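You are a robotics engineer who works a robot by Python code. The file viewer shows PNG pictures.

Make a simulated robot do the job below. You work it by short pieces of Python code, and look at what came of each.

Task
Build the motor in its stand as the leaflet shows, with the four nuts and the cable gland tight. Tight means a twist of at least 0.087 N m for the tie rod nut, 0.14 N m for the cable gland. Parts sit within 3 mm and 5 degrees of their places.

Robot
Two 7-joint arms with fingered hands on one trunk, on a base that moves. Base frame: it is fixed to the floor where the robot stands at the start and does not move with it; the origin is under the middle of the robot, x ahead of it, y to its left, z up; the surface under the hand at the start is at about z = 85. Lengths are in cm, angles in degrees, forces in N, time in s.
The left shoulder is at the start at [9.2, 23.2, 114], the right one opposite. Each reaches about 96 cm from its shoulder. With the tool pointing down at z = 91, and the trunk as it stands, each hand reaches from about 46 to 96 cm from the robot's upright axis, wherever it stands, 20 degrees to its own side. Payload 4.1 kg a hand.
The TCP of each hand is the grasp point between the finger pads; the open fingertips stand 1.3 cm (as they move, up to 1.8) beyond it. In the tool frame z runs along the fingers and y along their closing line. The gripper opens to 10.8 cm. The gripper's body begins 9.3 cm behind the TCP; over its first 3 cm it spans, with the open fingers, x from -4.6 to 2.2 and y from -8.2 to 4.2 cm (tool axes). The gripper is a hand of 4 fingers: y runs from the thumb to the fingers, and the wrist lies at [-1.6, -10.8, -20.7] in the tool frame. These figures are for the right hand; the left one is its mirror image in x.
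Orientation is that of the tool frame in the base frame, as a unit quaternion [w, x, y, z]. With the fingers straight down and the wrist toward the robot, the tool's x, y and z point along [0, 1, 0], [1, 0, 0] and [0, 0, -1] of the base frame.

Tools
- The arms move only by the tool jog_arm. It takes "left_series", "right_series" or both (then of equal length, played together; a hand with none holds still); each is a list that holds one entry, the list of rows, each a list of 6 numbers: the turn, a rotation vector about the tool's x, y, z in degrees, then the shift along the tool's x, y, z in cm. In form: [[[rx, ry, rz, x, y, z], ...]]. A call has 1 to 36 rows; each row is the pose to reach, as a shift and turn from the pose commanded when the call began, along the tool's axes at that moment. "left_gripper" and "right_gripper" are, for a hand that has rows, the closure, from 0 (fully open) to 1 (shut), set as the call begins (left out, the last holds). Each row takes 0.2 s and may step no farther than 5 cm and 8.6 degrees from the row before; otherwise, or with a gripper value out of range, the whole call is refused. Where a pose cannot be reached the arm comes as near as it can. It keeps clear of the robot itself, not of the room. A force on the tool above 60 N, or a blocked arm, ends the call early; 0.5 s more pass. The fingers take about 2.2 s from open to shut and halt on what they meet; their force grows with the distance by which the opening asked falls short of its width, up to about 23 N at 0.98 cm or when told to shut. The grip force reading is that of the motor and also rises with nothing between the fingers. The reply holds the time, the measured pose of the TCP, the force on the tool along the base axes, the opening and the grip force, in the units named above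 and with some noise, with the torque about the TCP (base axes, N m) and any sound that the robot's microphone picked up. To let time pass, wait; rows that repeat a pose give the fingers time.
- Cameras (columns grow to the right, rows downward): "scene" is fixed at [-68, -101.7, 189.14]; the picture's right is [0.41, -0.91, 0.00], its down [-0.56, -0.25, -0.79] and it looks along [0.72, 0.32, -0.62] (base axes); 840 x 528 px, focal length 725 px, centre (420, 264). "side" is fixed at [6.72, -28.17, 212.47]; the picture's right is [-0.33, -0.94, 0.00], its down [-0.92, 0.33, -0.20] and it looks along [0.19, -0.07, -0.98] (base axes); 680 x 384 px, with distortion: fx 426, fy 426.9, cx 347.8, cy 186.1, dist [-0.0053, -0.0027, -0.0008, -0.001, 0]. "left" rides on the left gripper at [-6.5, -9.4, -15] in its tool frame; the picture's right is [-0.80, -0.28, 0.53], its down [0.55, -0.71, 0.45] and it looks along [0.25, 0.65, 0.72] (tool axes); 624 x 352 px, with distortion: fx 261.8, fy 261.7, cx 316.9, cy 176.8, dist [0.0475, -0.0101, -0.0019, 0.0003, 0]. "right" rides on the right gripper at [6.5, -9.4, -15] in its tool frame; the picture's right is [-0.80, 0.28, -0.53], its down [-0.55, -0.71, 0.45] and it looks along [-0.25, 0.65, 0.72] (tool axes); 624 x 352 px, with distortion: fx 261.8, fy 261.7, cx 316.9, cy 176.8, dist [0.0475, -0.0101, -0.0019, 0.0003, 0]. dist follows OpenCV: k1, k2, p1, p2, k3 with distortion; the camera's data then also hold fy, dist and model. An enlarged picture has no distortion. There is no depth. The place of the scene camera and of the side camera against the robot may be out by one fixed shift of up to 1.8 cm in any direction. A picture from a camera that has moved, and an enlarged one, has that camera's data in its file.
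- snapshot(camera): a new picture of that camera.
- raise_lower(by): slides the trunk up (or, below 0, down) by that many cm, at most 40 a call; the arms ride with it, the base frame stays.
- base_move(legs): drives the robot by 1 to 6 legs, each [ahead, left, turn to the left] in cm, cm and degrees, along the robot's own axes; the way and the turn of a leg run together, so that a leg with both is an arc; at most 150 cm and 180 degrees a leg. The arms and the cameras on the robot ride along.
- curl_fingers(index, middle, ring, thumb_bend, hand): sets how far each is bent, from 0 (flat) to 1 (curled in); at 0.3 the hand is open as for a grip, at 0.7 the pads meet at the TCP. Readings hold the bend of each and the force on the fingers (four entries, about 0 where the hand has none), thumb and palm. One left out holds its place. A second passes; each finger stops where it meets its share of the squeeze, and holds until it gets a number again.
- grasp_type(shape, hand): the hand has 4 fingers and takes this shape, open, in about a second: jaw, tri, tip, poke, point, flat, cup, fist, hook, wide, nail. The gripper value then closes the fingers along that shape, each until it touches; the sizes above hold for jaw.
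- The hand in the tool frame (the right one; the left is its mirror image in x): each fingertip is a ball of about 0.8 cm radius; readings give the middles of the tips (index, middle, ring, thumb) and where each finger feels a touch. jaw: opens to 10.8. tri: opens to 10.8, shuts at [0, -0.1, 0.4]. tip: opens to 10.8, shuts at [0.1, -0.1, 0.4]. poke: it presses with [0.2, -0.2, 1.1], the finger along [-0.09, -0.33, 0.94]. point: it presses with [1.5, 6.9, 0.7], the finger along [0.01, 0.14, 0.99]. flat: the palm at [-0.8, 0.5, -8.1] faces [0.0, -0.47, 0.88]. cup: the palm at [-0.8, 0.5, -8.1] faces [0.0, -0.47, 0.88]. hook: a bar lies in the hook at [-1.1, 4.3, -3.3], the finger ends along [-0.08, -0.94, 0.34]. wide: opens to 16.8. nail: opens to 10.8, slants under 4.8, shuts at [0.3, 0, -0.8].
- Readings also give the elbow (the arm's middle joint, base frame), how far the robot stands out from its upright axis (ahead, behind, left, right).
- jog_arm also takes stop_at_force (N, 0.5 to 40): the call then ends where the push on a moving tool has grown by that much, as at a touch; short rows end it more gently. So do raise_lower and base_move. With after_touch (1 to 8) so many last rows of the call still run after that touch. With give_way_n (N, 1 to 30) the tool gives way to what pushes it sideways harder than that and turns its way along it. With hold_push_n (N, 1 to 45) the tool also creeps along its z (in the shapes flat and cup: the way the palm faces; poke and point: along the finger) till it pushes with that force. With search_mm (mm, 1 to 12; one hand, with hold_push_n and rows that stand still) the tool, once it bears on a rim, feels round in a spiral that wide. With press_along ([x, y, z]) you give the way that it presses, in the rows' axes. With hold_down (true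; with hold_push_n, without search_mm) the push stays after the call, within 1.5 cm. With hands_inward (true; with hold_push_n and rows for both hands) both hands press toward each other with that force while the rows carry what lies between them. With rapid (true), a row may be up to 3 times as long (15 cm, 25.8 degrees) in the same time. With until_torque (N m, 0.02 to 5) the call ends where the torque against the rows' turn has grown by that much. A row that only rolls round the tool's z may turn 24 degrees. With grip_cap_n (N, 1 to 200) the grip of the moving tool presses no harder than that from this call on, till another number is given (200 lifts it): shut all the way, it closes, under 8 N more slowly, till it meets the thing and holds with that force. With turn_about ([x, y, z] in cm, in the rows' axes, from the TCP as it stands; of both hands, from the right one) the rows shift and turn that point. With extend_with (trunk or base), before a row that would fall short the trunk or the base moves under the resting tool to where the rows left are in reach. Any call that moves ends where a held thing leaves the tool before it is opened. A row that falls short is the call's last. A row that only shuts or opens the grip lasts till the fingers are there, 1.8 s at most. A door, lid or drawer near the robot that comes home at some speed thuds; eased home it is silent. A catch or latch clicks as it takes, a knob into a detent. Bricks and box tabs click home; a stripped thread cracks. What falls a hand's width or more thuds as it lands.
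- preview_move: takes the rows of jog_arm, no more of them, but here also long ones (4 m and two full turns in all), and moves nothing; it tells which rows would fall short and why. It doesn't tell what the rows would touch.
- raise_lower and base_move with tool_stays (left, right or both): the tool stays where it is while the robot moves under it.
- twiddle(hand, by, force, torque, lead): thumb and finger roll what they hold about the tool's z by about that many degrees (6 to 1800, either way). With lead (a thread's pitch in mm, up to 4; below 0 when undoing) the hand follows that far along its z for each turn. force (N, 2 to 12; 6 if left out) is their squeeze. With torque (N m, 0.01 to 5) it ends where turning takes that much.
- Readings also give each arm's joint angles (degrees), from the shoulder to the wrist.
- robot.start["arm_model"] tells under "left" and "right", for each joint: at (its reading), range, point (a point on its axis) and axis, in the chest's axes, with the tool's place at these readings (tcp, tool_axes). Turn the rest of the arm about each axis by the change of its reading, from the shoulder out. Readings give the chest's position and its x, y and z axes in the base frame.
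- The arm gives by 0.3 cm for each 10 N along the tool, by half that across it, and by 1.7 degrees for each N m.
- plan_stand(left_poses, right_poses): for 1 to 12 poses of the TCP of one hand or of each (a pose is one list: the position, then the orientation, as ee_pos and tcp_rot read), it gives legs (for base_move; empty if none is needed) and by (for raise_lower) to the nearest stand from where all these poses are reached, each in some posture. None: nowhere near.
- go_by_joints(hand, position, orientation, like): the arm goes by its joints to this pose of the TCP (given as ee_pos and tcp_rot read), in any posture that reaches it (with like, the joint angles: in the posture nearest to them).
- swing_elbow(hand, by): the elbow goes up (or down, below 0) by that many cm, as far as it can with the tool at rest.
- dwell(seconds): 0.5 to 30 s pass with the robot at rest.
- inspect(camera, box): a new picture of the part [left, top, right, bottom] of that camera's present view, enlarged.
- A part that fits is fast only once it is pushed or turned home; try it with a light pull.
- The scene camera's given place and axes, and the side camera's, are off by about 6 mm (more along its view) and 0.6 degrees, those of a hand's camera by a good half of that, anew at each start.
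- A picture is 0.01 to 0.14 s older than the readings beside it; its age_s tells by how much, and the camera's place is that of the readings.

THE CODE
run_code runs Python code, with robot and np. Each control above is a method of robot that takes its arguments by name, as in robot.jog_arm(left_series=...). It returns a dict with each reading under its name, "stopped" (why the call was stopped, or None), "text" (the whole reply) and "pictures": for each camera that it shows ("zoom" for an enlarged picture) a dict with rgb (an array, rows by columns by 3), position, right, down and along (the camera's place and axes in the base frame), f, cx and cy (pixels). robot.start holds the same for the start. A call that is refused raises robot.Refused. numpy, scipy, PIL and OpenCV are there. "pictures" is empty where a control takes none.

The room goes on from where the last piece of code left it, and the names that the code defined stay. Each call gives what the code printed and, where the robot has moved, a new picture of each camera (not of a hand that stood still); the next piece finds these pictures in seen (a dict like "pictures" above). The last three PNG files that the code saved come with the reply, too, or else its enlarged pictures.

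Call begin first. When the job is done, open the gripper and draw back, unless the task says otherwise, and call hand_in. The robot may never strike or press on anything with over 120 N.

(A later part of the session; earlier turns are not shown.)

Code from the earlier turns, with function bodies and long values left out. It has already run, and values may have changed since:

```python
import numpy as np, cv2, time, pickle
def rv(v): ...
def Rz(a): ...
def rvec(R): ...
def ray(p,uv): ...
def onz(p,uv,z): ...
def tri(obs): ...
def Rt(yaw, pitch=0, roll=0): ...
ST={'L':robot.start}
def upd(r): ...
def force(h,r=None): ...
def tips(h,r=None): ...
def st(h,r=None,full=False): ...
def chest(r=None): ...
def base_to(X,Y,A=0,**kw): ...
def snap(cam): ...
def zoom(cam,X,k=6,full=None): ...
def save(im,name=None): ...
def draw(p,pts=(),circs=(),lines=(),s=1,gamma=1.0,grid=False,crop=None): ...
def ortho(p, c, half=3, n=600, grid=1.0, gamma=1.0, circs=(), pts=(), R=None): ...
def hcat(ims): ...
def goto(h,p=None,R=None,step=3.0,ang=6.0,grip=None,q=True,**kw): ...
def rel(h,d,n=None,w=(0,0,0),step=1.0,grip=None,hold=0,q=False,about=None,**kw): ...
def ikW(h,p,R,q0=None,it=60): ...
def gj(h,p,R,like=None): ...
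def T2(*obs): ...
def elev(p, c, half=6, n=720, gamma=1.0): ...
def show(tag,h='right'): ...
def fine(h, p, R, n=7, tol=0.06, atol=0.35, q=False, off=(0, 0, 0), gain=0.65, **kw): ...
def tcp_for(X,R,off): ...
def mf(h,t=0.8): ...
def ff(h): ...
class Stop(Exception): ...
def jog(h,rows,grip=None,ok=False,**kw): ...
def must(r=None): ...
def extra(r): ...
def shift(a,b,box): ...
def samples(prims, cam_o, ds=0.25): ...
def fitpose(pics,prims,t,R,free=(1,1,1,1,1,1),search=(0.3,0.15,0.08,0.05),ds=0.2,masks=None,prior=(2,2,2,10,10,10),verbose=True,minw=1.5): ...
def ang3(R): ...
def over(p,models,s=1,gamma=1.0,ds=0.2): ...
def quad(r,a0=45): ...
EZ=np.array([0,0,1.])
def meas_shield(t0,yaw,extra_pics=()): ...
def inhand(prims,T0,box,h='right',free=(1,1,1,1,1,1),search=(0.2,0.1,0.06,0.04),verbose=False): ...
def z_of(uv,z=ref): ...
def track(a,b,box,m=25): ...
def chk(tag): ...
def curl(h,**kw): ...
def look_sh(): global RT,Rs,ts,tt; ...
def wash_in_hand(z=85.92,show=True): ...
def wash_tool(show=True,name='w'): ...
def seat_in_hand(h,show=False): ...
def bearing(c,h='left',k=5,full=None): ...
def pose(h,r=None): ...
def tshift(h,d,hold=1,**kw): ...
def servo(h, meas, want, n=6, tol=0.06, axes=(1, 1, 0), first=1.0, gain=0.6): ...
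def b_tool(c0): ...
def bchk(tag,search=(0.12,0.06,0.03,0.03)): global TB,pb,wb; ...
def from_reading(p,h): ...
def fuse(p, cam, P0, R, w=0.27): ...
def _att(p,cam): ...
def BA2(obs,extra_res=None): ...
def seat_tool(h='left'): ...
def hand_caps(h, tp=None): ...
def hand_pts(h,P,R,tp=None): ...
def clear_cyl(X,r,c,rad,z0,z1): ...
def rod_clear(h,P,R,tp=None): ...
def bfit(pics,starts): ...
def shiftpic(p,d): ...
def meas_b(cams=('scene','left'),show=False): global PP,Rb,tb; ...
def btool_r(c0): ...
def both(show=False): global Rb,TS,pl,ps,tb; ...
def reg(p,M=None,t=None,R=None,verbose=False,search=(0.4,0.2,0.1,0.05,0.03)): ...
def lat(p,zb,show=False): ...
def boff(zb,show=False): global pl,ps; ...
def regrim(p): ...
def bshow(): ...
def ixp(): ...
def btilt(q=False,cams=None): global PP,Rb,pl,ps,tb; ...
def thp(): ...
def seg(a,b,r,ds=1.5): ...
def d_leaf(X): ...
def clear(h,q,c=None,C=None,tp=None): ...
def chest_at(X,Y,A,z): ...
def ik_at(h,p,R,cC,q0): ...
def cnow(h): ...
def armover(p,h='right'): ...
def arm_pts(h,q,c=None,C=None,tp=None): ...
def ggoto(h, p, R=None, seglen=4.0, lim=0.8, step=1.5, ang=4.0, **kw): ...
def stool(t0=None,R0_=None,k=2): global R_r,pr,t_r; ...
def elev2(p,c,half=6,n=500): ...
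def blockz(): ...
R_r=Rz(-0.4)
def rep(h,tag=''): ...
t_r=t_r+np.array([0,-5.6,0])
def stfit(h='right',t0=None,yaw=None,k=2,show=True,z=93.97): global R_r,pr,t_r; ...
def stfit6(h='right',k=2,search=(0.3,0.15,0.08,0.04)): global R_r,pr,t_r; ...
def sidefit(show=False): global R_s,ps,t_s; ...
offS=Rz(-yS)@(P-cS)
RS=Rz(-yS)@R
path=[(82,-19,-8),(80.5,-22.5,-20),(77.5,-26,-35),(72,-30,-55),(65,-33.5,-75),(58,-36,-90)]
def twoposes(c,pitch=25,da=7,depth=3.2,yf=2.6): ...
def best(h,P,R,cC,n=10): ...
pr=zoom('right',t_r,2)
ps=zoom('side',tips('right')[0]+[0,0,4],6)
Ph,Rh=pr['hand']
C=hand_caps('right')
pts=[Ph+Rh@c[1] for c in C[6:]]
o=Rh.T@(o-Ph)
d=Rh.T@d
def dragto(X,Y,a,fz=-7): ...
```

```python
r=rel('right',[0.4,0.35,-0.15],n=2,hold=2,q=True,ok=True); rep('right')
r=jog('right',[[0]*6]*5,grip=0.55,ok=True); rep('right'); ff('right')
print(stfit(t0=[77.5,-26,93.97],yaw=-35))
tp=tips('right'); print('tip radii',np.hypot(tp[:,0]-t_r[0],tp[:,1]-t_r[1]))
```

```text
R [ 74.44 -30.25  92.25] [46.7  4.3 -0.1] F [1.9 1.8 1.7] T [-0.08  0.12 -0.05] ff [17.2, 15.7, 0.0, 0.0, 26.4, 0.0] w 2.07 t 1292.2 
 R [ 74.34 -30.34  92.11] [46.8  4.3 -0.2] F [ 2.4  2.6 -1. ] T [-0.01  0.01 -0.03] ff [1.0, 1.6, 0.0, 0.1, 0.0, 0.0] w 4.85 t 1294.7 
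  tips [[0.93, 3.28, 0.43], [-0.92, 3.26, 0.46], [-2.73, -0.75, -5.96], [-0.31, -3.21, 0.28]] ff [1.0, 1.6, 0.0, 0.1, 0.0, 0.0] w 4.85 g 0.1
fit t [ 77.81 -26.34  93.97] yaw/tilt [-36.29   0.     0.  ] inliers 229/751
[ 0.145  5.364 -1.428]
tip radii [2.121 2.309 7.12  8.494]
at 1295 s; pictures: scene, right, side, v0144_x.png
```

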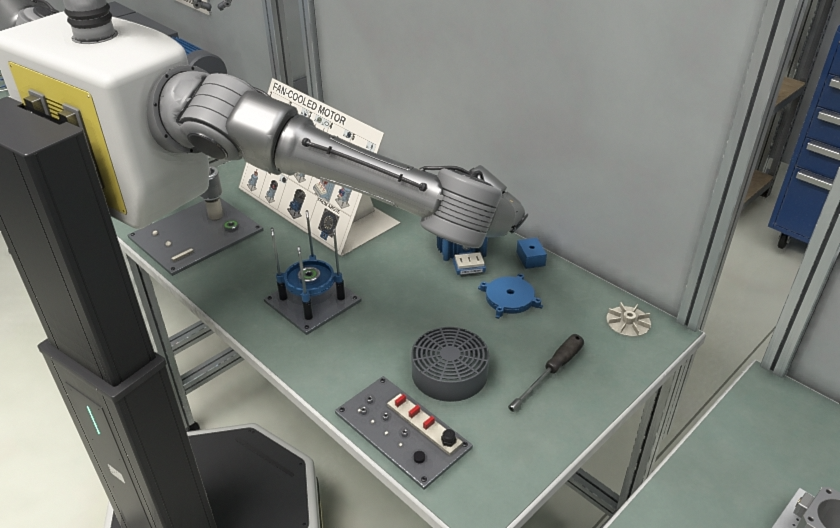

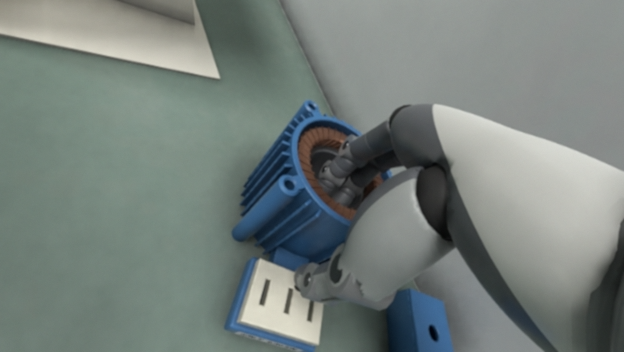

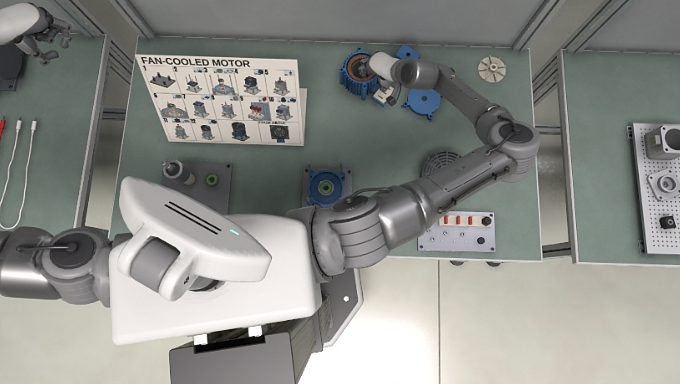

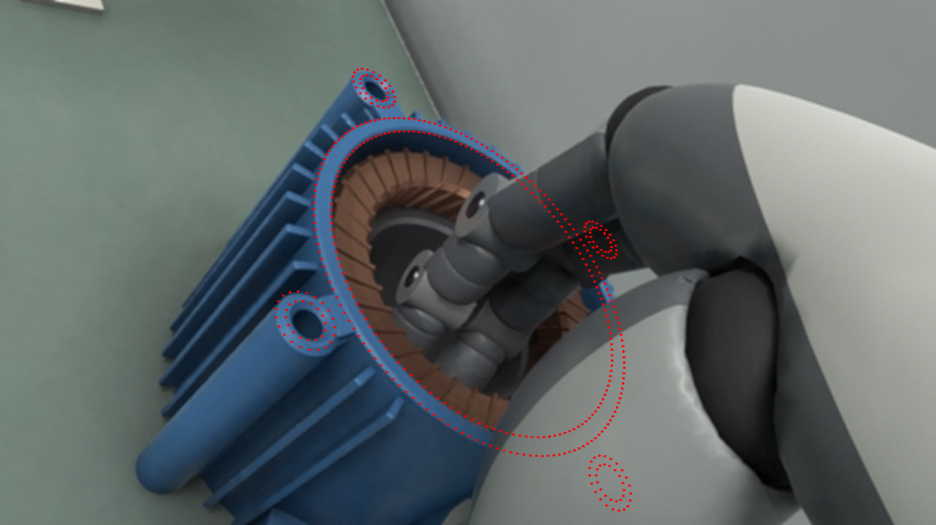

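```python
P,R=pose('right'); rel('right',R@np.array([0,0.9,0]),n=2,q=True); rel('right',[0,0,12],n=6,stop_at_force=5); cnow('right')
cS=t_r.copy(); yS=ang3(R_r)[0]
PH=[('stage',(58,-40,93.97)),('up',(58,-40,114.8)),('over',(40.84,-16.85,114.8)),('seat',(40.84,-16.85,101.4))]
QA={'right':[35,47,-43,92,112,-50,-66],'left':[58,35,-90,77,-17,21,76],'left2':[41,29,-53,92,86,-40,-42],'left3':[42,27,-55,68,-68,42,104],'right3':[33,43,-47,70,-55,54,89]}
for b in ((-3,-30,0,140),(-8,-30,0,138),(-3,-36,10,140)):
    cC=chest_at(*b); print('base',b)
    for k,q0 in QA.items():
        h=k.rstrip('23'); q=np.array(q0,float); out=[]
        for n,c in PH:
            T=twoposes(c,23); q,e,m,PP=ik_at(h,*T[h],cC,q); o=clear(h,q,*cC); o.pop('wall'); kk=min(o,key=o.get)
            out.append(f"{n}: {np.round(q).astype(int).tolist()} e{e:.1f} m{m:.0f} {kk}{o[kk]}")
        print('  ',k,' | '.join(out))
```

```text
R p [ 74.91 -29.5  104.19] ypr [46.8  4.2 -0.2] F [-0.8 -0.8  1. ] T [ 0.02 -0.    0.01] w 4.74 g 0.0 stop: None
right {'leafA': 24.0, 'leafH': 16.3, 'wall': 11.0, 'table': 26.7, 'motor': 27.7, 'rotor': 53.2} elb [ 42.5 -58.5 135.5]
base (-3, -30, 0, 140)
   right stage: [31, 40, -40, 80, 108, -54, -74] e0.0 m56 table8.7 | up: [39, 55, -37, 105, 109, -54, -48] e0.0 m39 table28.2 | over: [47, 42, -70, 132, 43, -38, 17] e0.0 m12 motor16.8 | seat: [42, 39, -83, 117, 30, -22, 17] e0.0 m27 motor7.4
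   left stage: [52, 27, -88, 63, -19, 26, 71] e0.0 m50 motor3.8 | up: [72, 42, -91, 87, -29, 20, 100] e0.0 m56 leafA15.1 | over: [34, 78, -62, 118, -44, 31, 97] e0.0 m26 motor16.8 | seat: [22, 64, -60, 103, -49, 33, 85] e0.0 m41 motor7.4
   left2 stage: [43, 25, -60, 80, 94, -35, -54] e0.0 m48 leafA1.1 | up: [57, 39, -61, 105, 86, -36, -20] e0.0 m39 leafA10.8 | over: [27, 77, -42, 136, 106, -33, -42] e0.0 m8 motor16.8 | seat: [17, 64, -45, 123, 101, -36, -56] e0.0 m21 motor7.4
   left3 stage: [43, 23, -65, 57, -54, 37, 88] e0.0 m46 motor1.9 | up: [64, 40, -76, 83, -52, 29, 116] e0.0 m56 leafA14.9 | over: [28, 75, -53, 116, -51, 35, 104] e0.0 m28 motor16.8 | seat: [18, 62, -53, 102, -54, 37, 90] e0.0 m42 motor7.4
   right3 stage: [35, 40, -58, 59, -45, 52, 75] e0.0 m57 table5.8 | up: [47, 59, -60, 85, -44, 48, 99] e0.0 m59 table26.5 | over: [81, 46, -109, 117, -40, -10, 116] e0.0 m27 motor16.8 | seat: [58, 39, -100, 102, -48, -3, 106] e0.0 m42 motor7.4
base (-8, -30, 0, 138)
   right stage: [38, 36, -38, 70, 109, -59, -77] e0.0 m55 table8.7 | up: [45, 51, -36, 94, 111, -60, -51] e0.0 m50 table27.1 | over: [49, 41, -63, 127, 56, -40, 8] e0.0 m17 motor16.8 | seat: [44, 38, -75, 114, 50, -26, 1] e0.0 m30 motor7.4
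   left stage: [57, 24, -90, 52, -14, 33, 71] e0.0 m47 motor3.8 | up: [74, 39, -89, 77, -25, 28, 98] e0.0 m58 leafA15.1 | over: [44, 76, -68, 111, -38, 34, 96] e0.0 m33 motor16.8 | seat: [31, 64, -64, 98, -42, 35, 84] e0.0 m46 motor7.4
   left2 stage: [48, 21, -55, 69, 101, -41, -61] e0.0 m44 motor0.6 | up: [61, 36, -58, 94, 96, -40, -30] e0.0 m50 leafA10.2 | over: [31, 72, -39, 129, 110, -41, -42] e0.0 m15 motor16.8 | seat: [23, 61, -43, 117, 104, -41, -56] e0.0 m27 motor7.4
   left3 stage: [49, 20, -67, 46, -46, 42, 84] e0.0 m43 motor1.4 | up: [67, 37, -75, 73, -45, 35, 110] e0.0 m60 leafA15.0 | over: [37, 73, -58, 110, -46, 38, 102] e0.0 m34 motor16.8 | seat: [27, 62, -58, 97, -48, 38, 89] e0.0 m47 motor7.4
   right3 stage: [42, 37, -61, 49, -40, 56, 73] e0.0 m47 table5.8 | up: [54, 55, -64, 75, -39, 52, 96] e0.0 m63 table26.4 | over: [79, 47, -101, 110, -44, 1, 121] e0.0 m34 motor16.8 | seat: [58, 39, -93, 96, -50, 6, 109] e0.0 m48 motor7.4
base (-3, -36, 10, 140)
   right stage: [24, 47, -39, 91, 105, -44, -67] e0.0 m53 table8.7 | up: [30, 62, -33, 114, 103, -46, -39] e0.0 m30 table28.8 | over: [44, 43, -70, 133, 29, -41, 30] e0.0 m11 motor16.8 | seat: [39, 40, -82, 116, 12, -23, 36] e0.0 m28 motor7.4
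   left stage: [56, 19, -92, 52, -18, 36, 69] e0.0 m42 motor3.6 | up: [72, 35, -89, 78, -29, 31, 97] e0.0 m58 leafA15.1 | over: [46, 72, -70, 108, -39, 41, 90] e0.0 m36 motor16.8 | seat: [34, 60, -69, 94, -42, 42, 79] e0.0 m50 motor7.4
   left2 stage: [47, 18, -59, 70, 103, -44, -67] e0.0 m41 motor-0.0 | up: [61, 32, -61, 97, 99, -41, -35] e0.0 m47 leafA10.0 | over: [33, 67, -40, 125, 115, -48, -51] e0.0 m19 motor16.8 | seat: [25, 57, -44, 113, 109, -49, -65] e0.0 m31 motor7.4
   left3 stage: [49, 16, -71, 47, -46, 44, 80] e0.0 m39 motor1.5 | up: [66, 33, -77, 76, -46, 38, 107] e0.0 m56 leafA15.0 | over: [40, 69, -61, 107, -45, 45, 96] e0.0 m37 motor16.8 | seat: [31, 59, -64, 93, -47, 45, 82] e0.0 m51 motor7.4
   right3 stage: [26, 46, -51, 69, -48, 44, 80] e0.0 m67 table5.7 | up: [37, 66, -52, 94, -49, 40, 106] e0.0 m50 table26.6 | over: [19, 13, -21, 117, -124, 75, 151] e0.0 m21 table9.6 | seat: [14, 21, -34, 102, -118, 51, 137] e0.0 m35 motor7.4
at 1302 s; pictures: scene, right, side
```

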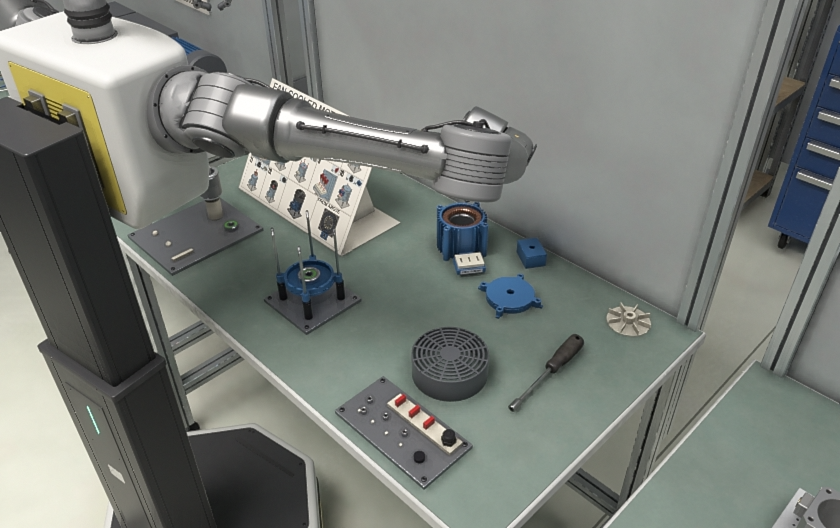

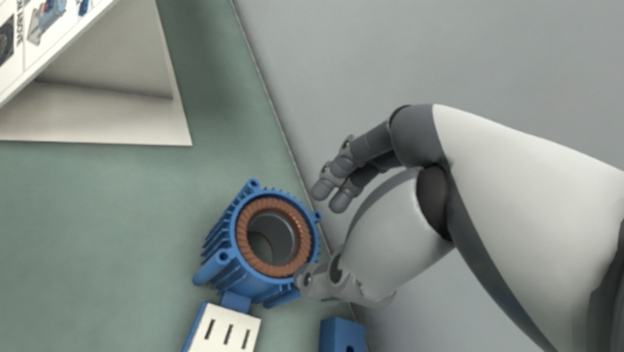

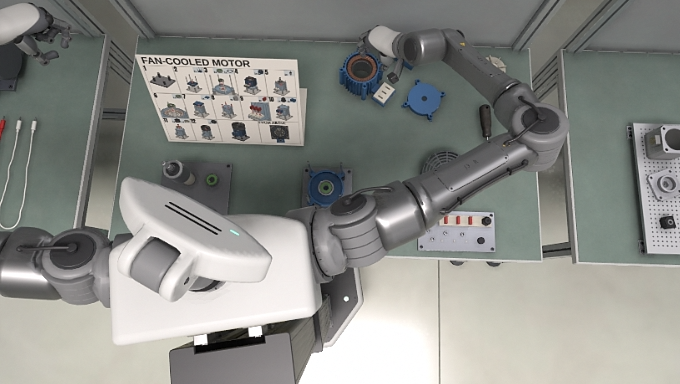

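```python
rel('right',[-6,0,10],n=6)
base_to(2,-28,0); must(); print(chest()[0]); st('right'); st('left'); cnow('left')
Rg=Rt(yS+90,10,0); Pg=np.array([68,-34,116.])
q,e,m,PP=ikW('right',Pg,Rg,[30,55,-35,90,90,-50,-20]); print(np.round(q),e,m)
gj('right',Pg,Rg,like=q); cnow('right')
```

```text
R p [ 69.   -29.28 114.04] ypr [46.7  4.3 -0.2] F [0.6 0.6 0.2] T [ 0.01  0.   -0.02] w 4.74 g 0.0 stop: None
base [  2.29 -27.45  -0.1 ] None 
[  2.401 -27.517 137.53 ]
R p [ 53.94 -63.47 114.12] ypr [36.5  4.1 -0.2] F [-0.4 -0.  -0.5] T [ 0.01 -0.01  0.  ] w 4.75 g 0.0 stop: None
L p [ 58.12   4.63 130.  ] ypr [-44.8   0.1   0.1] F [-0.2 -0.6  0.1] T [ 0.03 -0.02  0.  ] w 1.32 g 0.0 stop: None
left {'leafA': 34.0, 'leafH': 21.5, 'wall': 27.3, 'table': 47.9, 'motor': 35.1, 'rotor': 38.3} elb [ 22.4  32.2 146.8]
[ 58.  50. -54. 113.  63. -54.  19.] 6.359224498888926e-14 31.311637461327834
R p [ 68.19 -33.95 116.02] ypr [53.6  9.9  0.1] F [ 0.1  1.1 -0.6] T [-0.01 -0.    0.  ] w 4.75 g 0.0 stop: None
   tips [[0.93, 3.22, 0.42], [-0.93, 3.24, 0.39], [-2.73, -0.75, -5.96], [-0.31, -3.21, 0.28]] ff [0.0, 0.0, 0.1, 0.1, 0.0, 0.0] bend [0.52, 0.52, 0.95, 0.53] q [58.2, 50.0, -53.7, 113.5, 62.9, -54.2, 19.4] elb [ 40.3 -73.5 128.4]

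right {'leafA': 34.8, 'leafH': 20.8, 'wall': 18.4, 'table': 31.5, 'motor': 32.1, 'rotor': 68.0} elb [ 40.3 -73.5 128.4]
at 1310 s; pictures: scene, right, left, side
```

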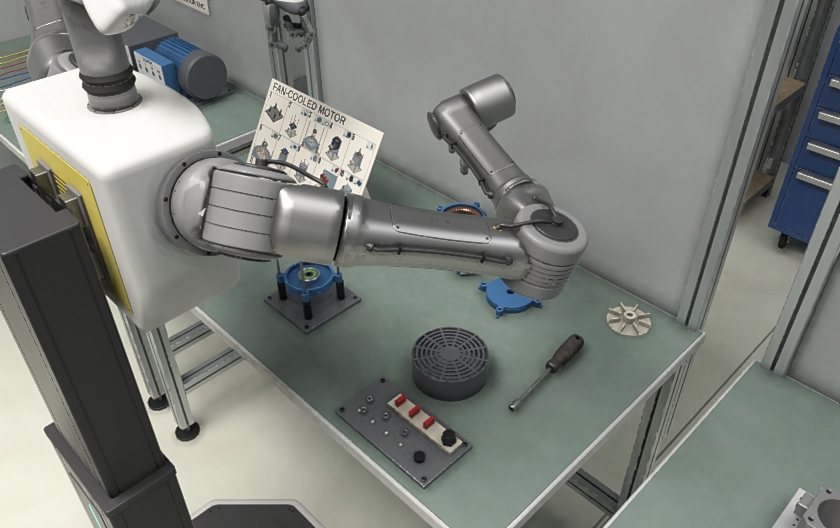

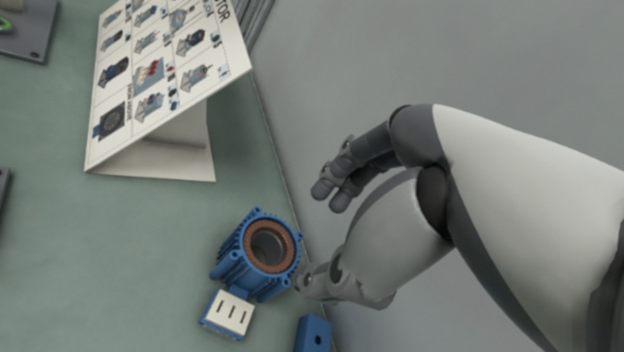

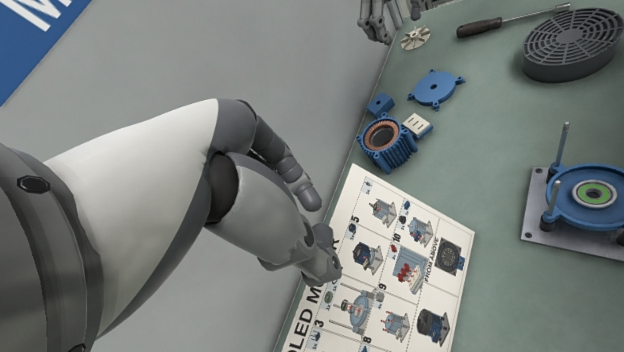

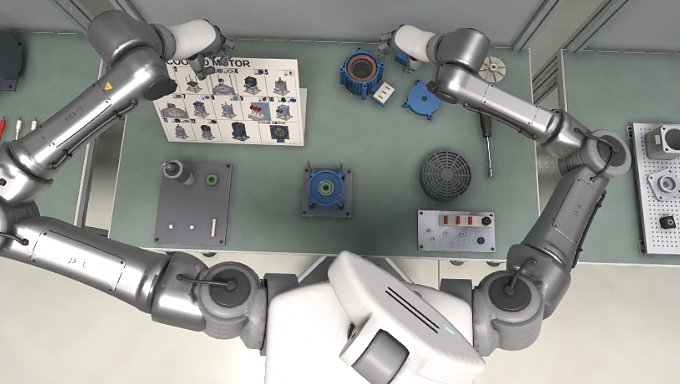

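```python
def wallpose(c,yaw,pitch,depth=3.2,yf=2.6,rf=1.9):
    R=Rt(yaw,pitch,0); u=Rz(yaw)@np.array([1,0,0.]); F_=np.array(c,float)-u*rf-EZ*depth
    return F_-R@np.array([0,yf,0.4]),R
Pg,Rg=wallpose(cS,yS+90,6,3.2,2.3)
goto('right',Pg+6*EZ,Rg,step=2.5); fine('right',Pg+6*EZ,Rg,n=3,tol=0.1)
print(stfit(t0=cS,yaw=yS)); cS=t_r.copy(); yS=ang3(R_r)[0]
Pg,Rg=wallpose(cS,yS+90,6,3.2,2.3); fine('right',Pg+5*EZ,Rg,n=3,tol=0.1)
tp=tips('right'); print('tip radii',np.hypot(tp[:,0]-t_r[0],tp[:,1]-t_r[1])); cnow('right')
r=rel('right',[0,0,-5],n=10,stop_at_force=4); must(r)
r=jog('right',[[0]*6]*10,grip=1.0,ok=True); rep('right'); ff('right')
```

```text
fine 3 err [-0.11  0.05  0.07] R p [ 75.21 -29.69  97.  ] ypr [53.6  6.1 -0.1] F [-0.4 -0.3 -0.9] T [-0.    0.01  0.  ] w 4.75 g 0.1 stop: None
fit t [ 77.77 -26.28  93.97] yaw/tilt [-36.35   0.     0.  ] inliers 273/751
[-0.068  3.928  3.486]
fine 3 err [ 0.11 -0.01  0.13] R p [ 75.37 -29.7   96.06] ypr [53.6  6.1 -0.1] F [ 0.5  0.2 -0.1] T [-0.01  0.01  0.03] w 4.75 g 0.1 stop: None
tip radii [1.243 1.377 6.226 7.348]
right {'leafA': 23.9, 'leafH': 17.9, 'wall': 10.8, 'table': 18.0, 'motor': 21.0, 'rotor': 58.9} elb [ 42.4 -63.1 120.2]
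R p [ 75.14 -29.77  90.98] ypr [53.6  6.1 -0.1] F [-0.3  0.6 -0.5] T [0.01 0.03 0.01] w 4.75 g 0.0 stop: None
 R [ 75.14 -29.75  90.99] [53.6  5.9 -0. ] F [ 0.9 -1.3 -1. ] T [-0.02  0.03  0.  ] ff [10.0, 11.8, 0.1, 0.0, 20.8, 0.0] w 2.51 t 1321.5 
  tips [[0.84, 2.21, 0.41], [-0.99, 2.11, 0.44], [-2.75, -0.43, -7.11], [-0.02, -2.0, 0.33]] ff [10.0, 11.8, 0.1, 0.0, 20.8, 0.0] w 2.51 g 23.1
at 1322 s; pictures: scene, right, side, v0145_x.png
```

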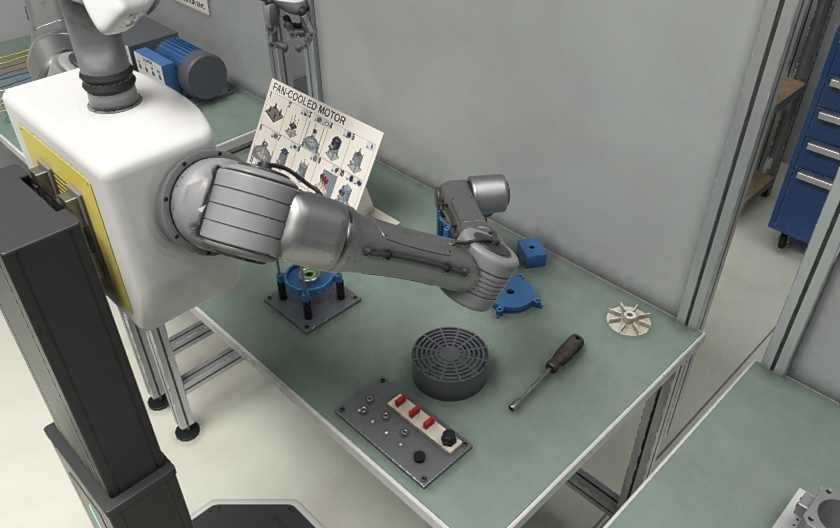

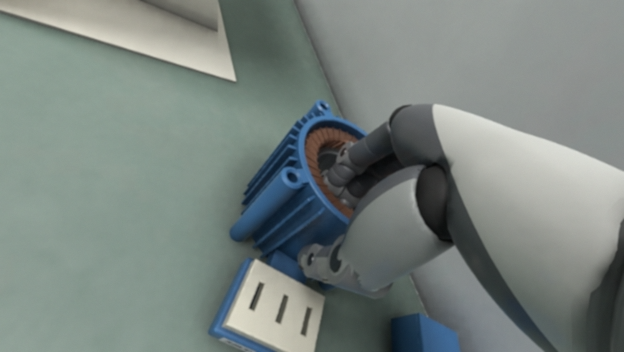

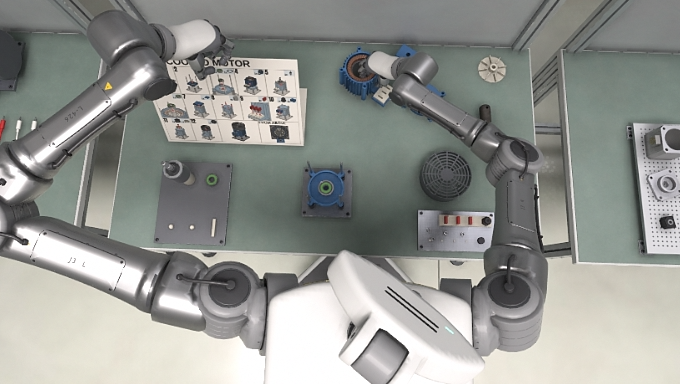

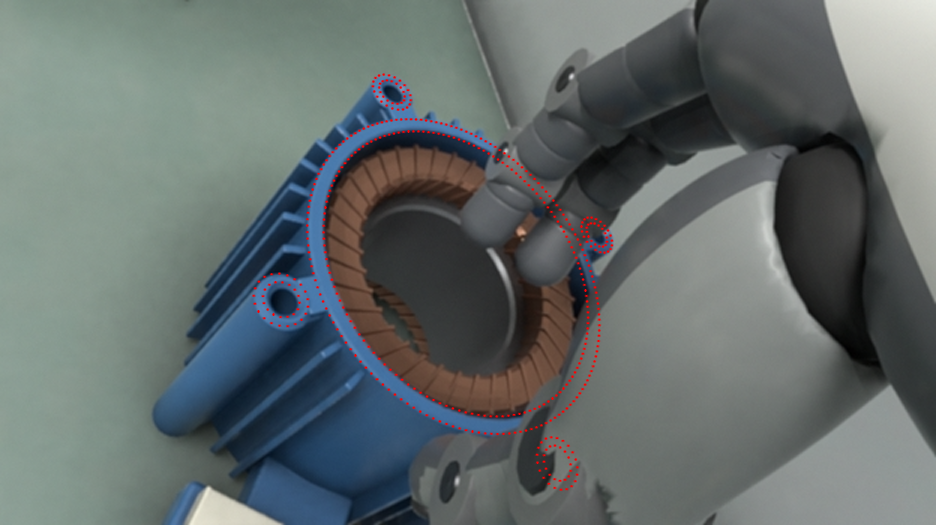

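```python
P,R=pose('right'); offS=Rz(-yS)@(P-cS); RS=Rz(-yS)@R
dragto(75,-28.3,-42,fz=-3); ff('right')
r=jog('right',[[0]*6]*4,grip=1.0,ok=True); rep('right'); ff('right')
dragto(72,-30,-50,fz=-3); ff('right')
r=jog('right',[[0]*6]*4,grip=0.99,ok=True); rep('right'); ff('right')
dragto(69,-31.8,-56,fz=-3); ff('right')
r=jog('right',[[0]*6]*4,grip=1.0,ok=True); rep('right'); ff('right')
dragto(66,-33.5,-62,fz=-5); ff('right')
```

```text
R [ 72.61 -31.17  90.98] [47.5  6.6 -0.1] F [11.7  6.7  0.4] T [ 0.    0.   -0.15] ff [16.2, 16.2, 0.0, 0.0, 18.1, 0.1] w 2.59 t 1323.2 
    q [45.9, 30.6, -62.0, 84.0, 45.0, -39.6, 14.1]
  tips [[0.81, 2.73, 0.5], [-0.89, 2.66, 0.62], [-2.75, -0.43, -7.11], [-0.01, -1.25, 0.06]] ff [16.2, 16.2, 0.0, 0.0, 18.1, 0.1] w 2.59 g 23.6
 R [ 72.62 -31.16  90.98] [47.7  6.5 -0.1] F [ 9.6  6.  -0.2] T [ 0.02 -0.02 -0.12] ff [15.9, 15.6, 0.1, 0.0, 18.8, 0.0] w 2.59 t 1324.5 
  tips [[0.81, 2.73, 0.5], [-0.89, 2.66, 0.62], [-2.75, -0.43, -7.11], [-0.02, -1.32, 0.24]] ff [15.9, 15.6, 0.1, 0.0, 18.8, 0.0] w 2.59 g 22.8
 R [ 68.63 -32.87  91.04] [40.   6.1 -0.1] F [10.2  6.5 -1. ] T [ 0.03  0.   -0.08] ff [15.9, 16.4, 0.1, 0.1, 17.8, 0.0] w 2.64 t 1326.5 
    q [37.9, 32.1, -58.1, 94.0, 30.4, -46.8, 26.9]
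  tips [[0.81, 2.73, 0.5], [-0.76, 2.77, 0.59], [-2.75, -0.43, -7.11], [0.06, -1.25, 0.1]] ff [15.9, 16.4, 0.1, 0.1, 17.8, 0.0] w 2.64 g 22.9
 R [ 68.63 -32.86  91.03] [40.   6.1 -0.1] F [11.4  4.5 -0.3] T [ 0.03 -0.02 -0.11] ff [16.1, 15.9, 0.0, 0.0, 18.1, 0.1] w 2.64 t 1327.8 
  tips [[0.81, 2.73, 0.5], [-0.76, 2.77, 0.59], [-2.75, -0.43, -7.11], [0.06, -1.25, 0.1]] ff [16.1, 15.9, 0.0, 0.0, 18.1, 0.1] w 2.64 g 22.4
 R [ 65.35 -34.14  91.12] [33.9  6.2 -0.2] F [12.2  5.3 -1.4] T [-0.03  0.02 -0.11] ff [16.8, 16.0, 0.0, 0.1, 16.8, 0.1] w 2.67 t 1329.3 
    q [31.8, 32.5, -55.6, 100.9, 21.0, -52.6, 34.5]
  tips [[0.76, 2.87, 0.47], [-0.89, 2.8, 0.74], [-2.75, -0.43, -7.11], [0.05, -1.12, 0.11]] ff [16.8, 16.0, 0.0, 0.1, 16.8, 0.1] w 2.67 g 22.7
 R [ 65.34 -34.14  91.12] [33.9  6.2 -0.2] F [12.8  4.7 -0.5] T [ 0.02 -0.05 -0.08] ff [16.8, 16.1, 0.1, 0.0, 17.5, 0.0] w 2.62 t 1330.6 
  tips [[0.76, 2.87, 0.47], [-0.89, 2.8, 0.74], [-2.75, -0.43, -7.11], [0.05, -1.12, 0.11]] ff [16.8, 16.1, 0.1, 0.0, 17.5, 0.0] w 2.62 g 23.5
 R [ 62.09 -35.52  91.37] [28.   6.1 -0.3] F [13.9  5.2 -4.2] T [ 0.02  0.02 -0.05] ff [16.2, 16.9, 0.1, 0.0, 16.4, 0.0] w 2.63 t 1332.1 
    q [26.6, 33.2, -54.5, 107.1, 13.3, -57.9, 41.2]
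  tips [[0.76, 2.87, 0.47], [-0.89, 2.8, 0.74], [-2.75, -0.43, -7.11], [0.05, -1.12, 0.11]] ff [16.2, 16.9, 0.1, 0.0, 16.4, 0.0] w 2.63 g 22.8
at 1332 s; pictures: scene, right, side
```

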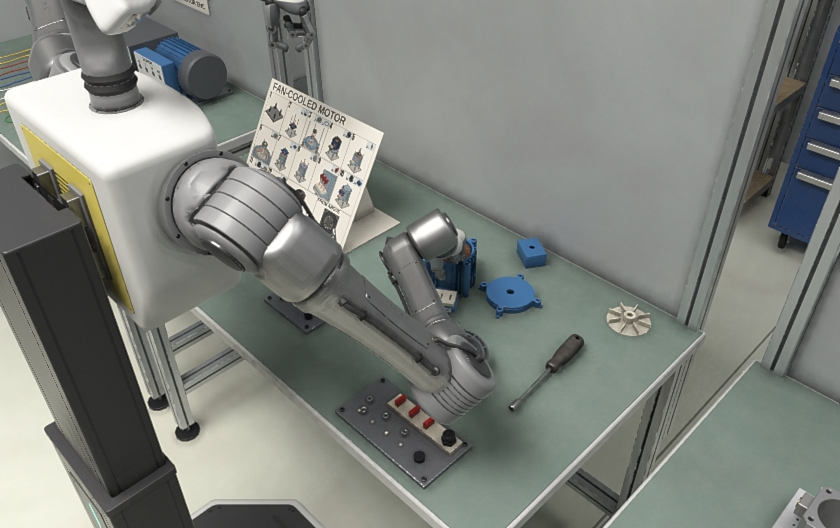

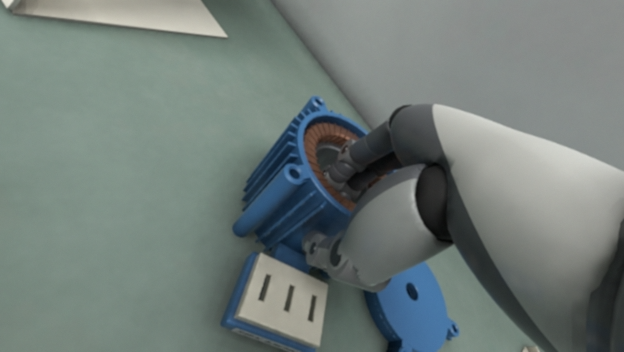

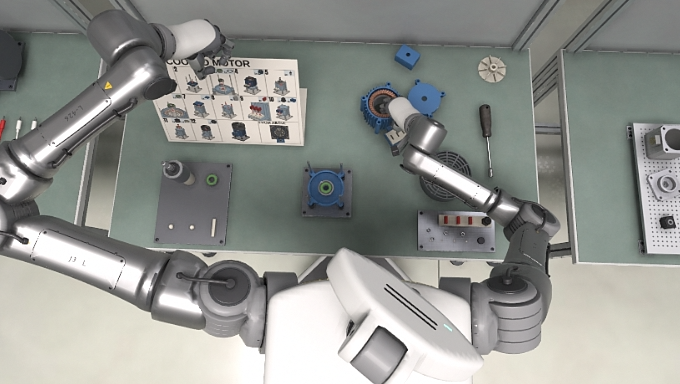

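```python
cnow('right')
r=upd(robot.swing_elbow(hand='right',by=15)); rep('right'); cnow('right')
r=curl('right',thumb_bend=0.8); rep('right')
r=jog('right',[[0]*6]*4,grip=1.0,ok=True); rep('right'); ff('right')
dragto(63.5,-35.2,-68,fz=-5); ff('right'); cnow('right')
```

```text
right {'leafA': 29.1, 'leafH': 22.3, 'wall': 23.3, 'table': 12.1, 'motor': 12.3, 'rotor': 57.5} elb [ 28.4 -68.7 108.7]
 R [ 62.08 -35.52  91.36] [27.9  6.  -0. ] F [12.9  5.5 -3.3] T [-0.05 -0.01 -0.04] ff [17.2, 16.0, 0.0, 0.0, 16.6, 0.0] w 2.68 t 1333.6 
right {'leafA': 28.9, 'leafH': 22.3, 'wall': 23.2, 'table': 12.7, 'motor': 16.5, 'rotor': 59.7} elb [ 39.2 -72.7 124. ]
R p [ 62.12 -35.5   91.41] ypr [28.   5.8 -0.1] F [13.4  6.7 -1.5] T [-0.1   0.14 -0.09] w 2.61 g 21.0 stop: None
  tips [[0.77, 2.77, 0.43], [-0.89, 2.8, 0.74], [-2.75, -0.43, -7.11], [0.05, -1.25, 0.42]] ff [15.4, 14.7, 0.0, 0.1, 12.5, 0.1] w 2.61 g 21.0
   bend [0.54, 0.53, 1.0, 0.7] right_touch: [[1.03, 2.38, 0.55], [-0.98, 2.46, 0.6], -, [-0.09, -0.6, 0.5]]
 R [ 62.12 -35.5   91.41] [28.   5.8 -0.1] F [13.4  6.7 -1.5] T [-0.1   0.14 -0.09] ff [15.4, 14.7, 0.0, 0.1, 12.5, 0.1] w 2.61 t 1334.6 
 R [ 61.94 -35.75  91.18] [28.   5.8 -0.2] F [ 9.   3.4 -3.1] T [-0.03  0.07 -0.03] ff [17.2, 17.2, 0.1, 0.0, 22.2, 0.0] w 2.12 t 1335.9 
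  tips [[0.85, 3.02, 0.48], [-0.79, 2.99, 0.67], [-2.67, -0.5, -7.03], [0.15, -0.93, 0.32]] ff [17.2, 17.2, 0.1, 0.0, 22.2, 0.0] w 2.12 g 22.5
 R [ 59.6  -36.54  91.24] [22.3  6.2 -0.2] F [13.2  4.7 -4. ] T [-0.02  0.06  0.03] ff [17.9, 19.1, 0.0, 0.0, 20.4, 0.1] w 2.25 t 1337.2 
    q [52.6, 47.5, -95.0, 110.7, 2.0, -52.7, 90.4]
  tips [[0.91, 3.22, 0.51], [-0.7, 3.21, 0.66], [-2.73, -0.44, -7.13], [0.08, -0.68, 0.32]] ff [17.9, 19.1, 0.0, 0.0, 20.4, 0.1] w 2.25 g 22.8
right {'leafA': 30.2, 'leafH': 23.5, 'wall': 25.5, 'table': 12.5, 'motor': 15.4, 'rotor': 59.6} elb [ 37.8 -73.3 122.9]
at 1337 s; pictures: scene, right, side
```

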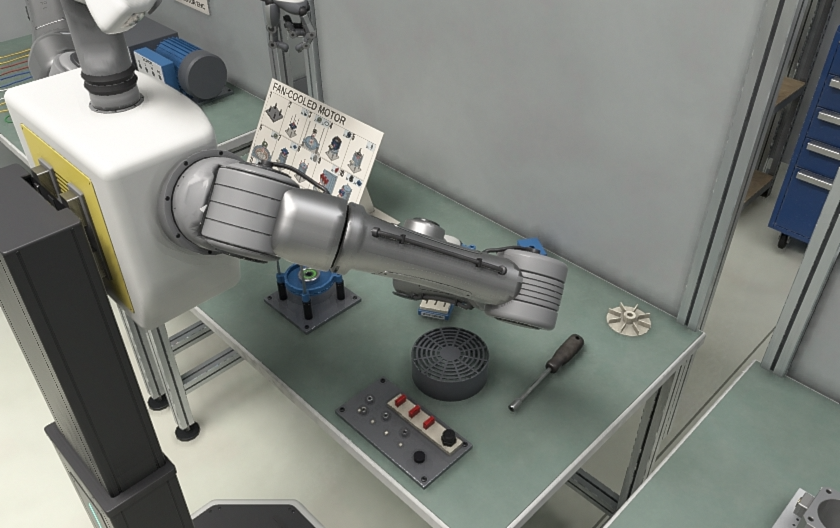

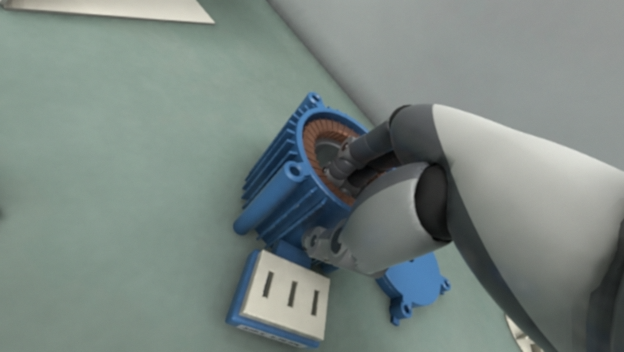

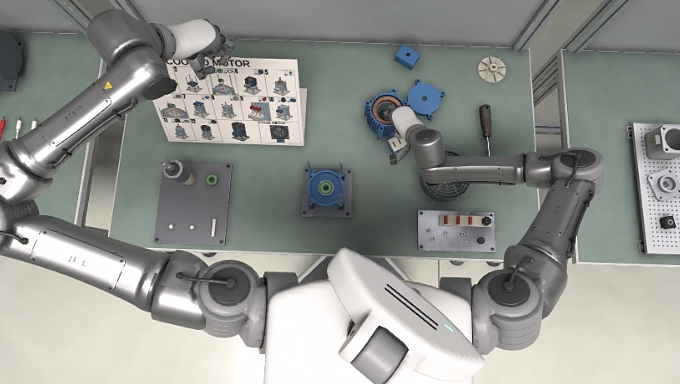

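```python
dragto(60.5,-36.8,-77,fz=-6)
dragto(58,-38,-86,fz=-6)
t_s=np.array([58.5,-37.8,93.97]); R_s=Rz(-85); PS0=snap('side')
print(stfit(t0=t_s,yaw=-85)); t_s=t_r.copy(); R_s=R_r.copy(); print(sidefit())
p=zoom('side',(58,-42,88),3); save(ortho(p,[58,-42,88],half=22,n=700,grid=5))
```

```text
R [ 56.25 -37.74  91.18] [13.   6.3 -0. ] F [13.2  6.3 -3.4] T [-0.04  0.09  0.14] ff [17.3, 19.9, 0.0, 0.0, 21.2, 0.0] w 2.34 t 1338.7 
    q [48.9, 47.7, -94.5, 116.8, -1.1, -65.1, 97.2]
 R [ 53.55 -38.26  91.35] [3.7 6.2 0.1] F [11.8  3.9 -5.5] T [-0.05  0.15  0.14] ff [17.2, 19.8, 0.1, 0.1, 21.8, 0.1] w 2.37 t 1340.0 
    q [45.8, 46.0, -93.9, 120.4, -2.4, -76.7, 102.9]
fit t [ 58.85 -37.65  93.97] yaw/tilt [-83.4   0.    0. ] inliers 134/751
[ 0.237  5.574 -2.018]
(array([ 58.831, -37.644,  93.97 ]), np.float64(-82.52310722762044))
at 1340 s; pictures: scene, right, side, v0146_x.png, v0147_x.png
```

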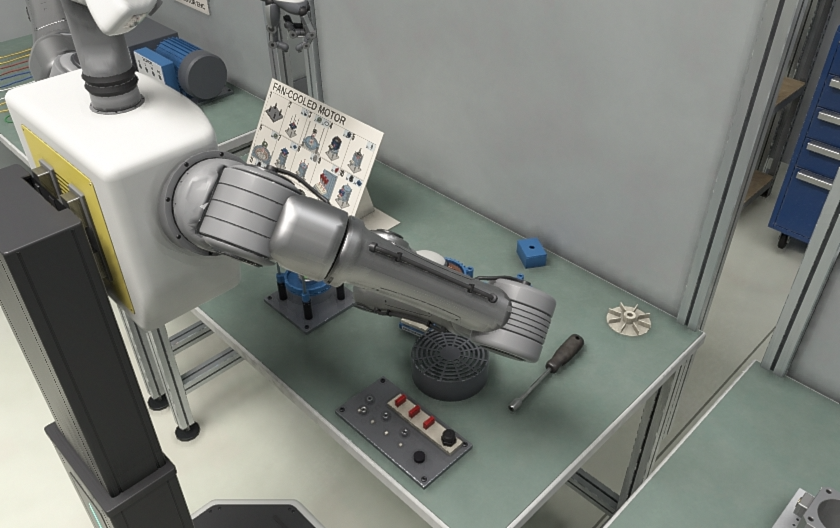

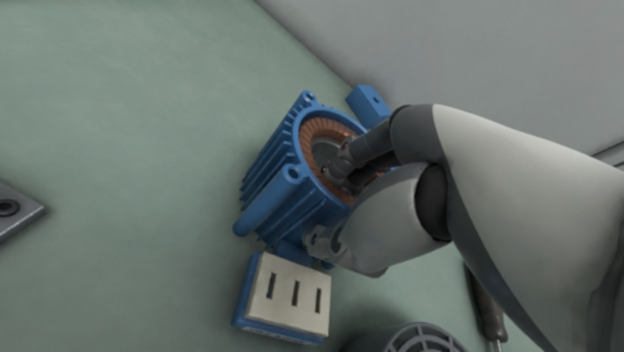

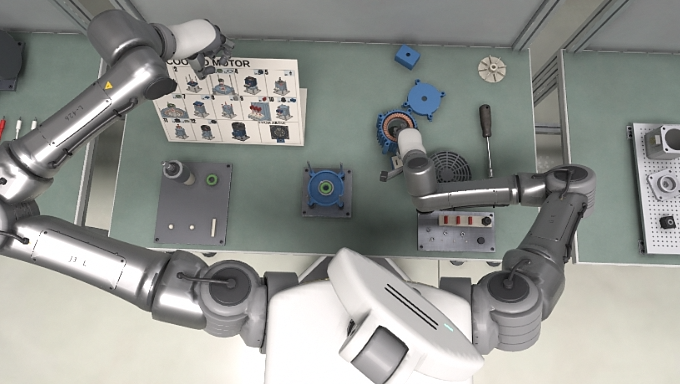

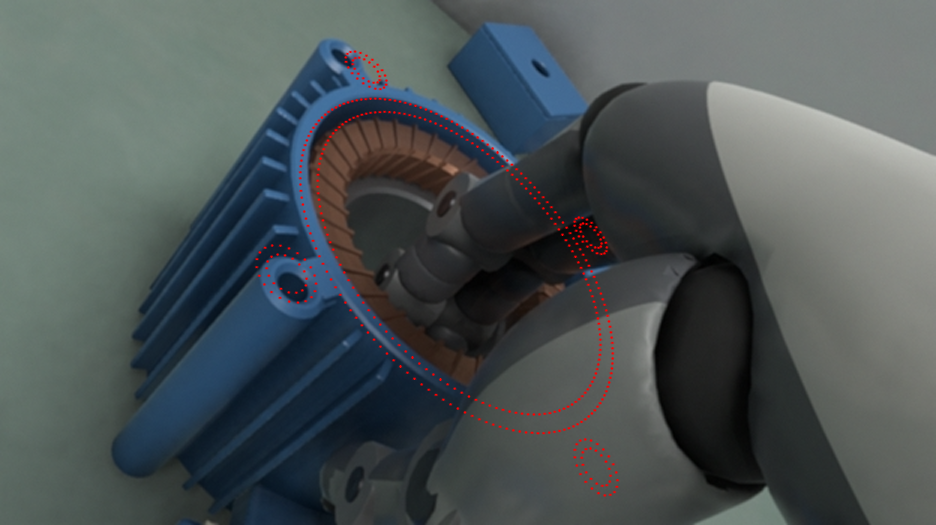

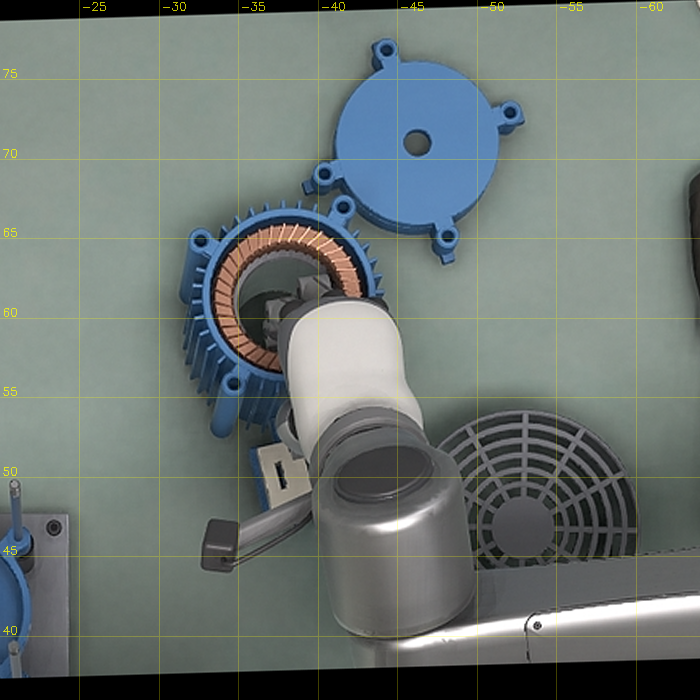

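```python
def st_from_holes(p,uv1,uv2,z=93.97):
    A1=onz(p,uv1,z); A2=onz(p,uv2,z); d=(A2-A1)/np.linalg.norm(A2-A1); yw=np.degrees(np.arctan2(d[1],d[0]))-90
    return (A1+A2)/2+Rz(yw)@np.array([4.384,0,0]),yw,np.linalg.norm(A2-A1)
c0,yw,L=st_from_holes(pr,(292/1.5,286/1.5),(341/1.5,58/1.5)); print(c0,yw,L)
t_s=c0.copy(); R_s=Rz(yw); print(sidefit()); cS=t_s.copy(); yS=ang3(R_s)[0]
r=rel('right',[-0.8,-1.6,0],w=(0,0,-92-yS),n=8,about=cS,q=True,ok=True); rep('right'); ff('right')
t_s=cS+[-0.8,-1.6,0]; R_s=Rz(-91); print(sidefit(True)); cnow('right')
```

```text
[ 59.043 -37.311  93.97 ] -76.86477479788181 8.75913120002011
(array([ 58.797, -37.298,  93.97 ]), np.float64(-78.65845012273766))
 R [ 52.65 -38.4   91.34] [-8.6  5.9  0.3] F [11.3  7.9 -2.6] T [0.07 0.07 0.61] ff [13.5, 22.9, 0.1, 0.0, 22.7, 0.1] w 2.21 t 1342.1 
  tips [[1.0, 3.1, 0.48], [-0.61, 3.54, 0.62], [-2.73, -0.44, -7.13], [0.1, -0.7, 0.28]] ff [13.5, 22.9, 0.1, 0.0, 22.7, 0.1] w 2.21 g 22.7
(array([ 57.911, -38.7  ,  93.97 ]), np.float64(-91.13299493117024))
right {'leafA': 31.4, 'leafH': 27.5, 'wall': 32.3, 'table': 13.1, 'motor': 10.5, 'rotor': 55.5} elb [ 35.3 -71.8 116.7]
at 1342 s; pictures: scene, right, side, v0148_x.png
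```

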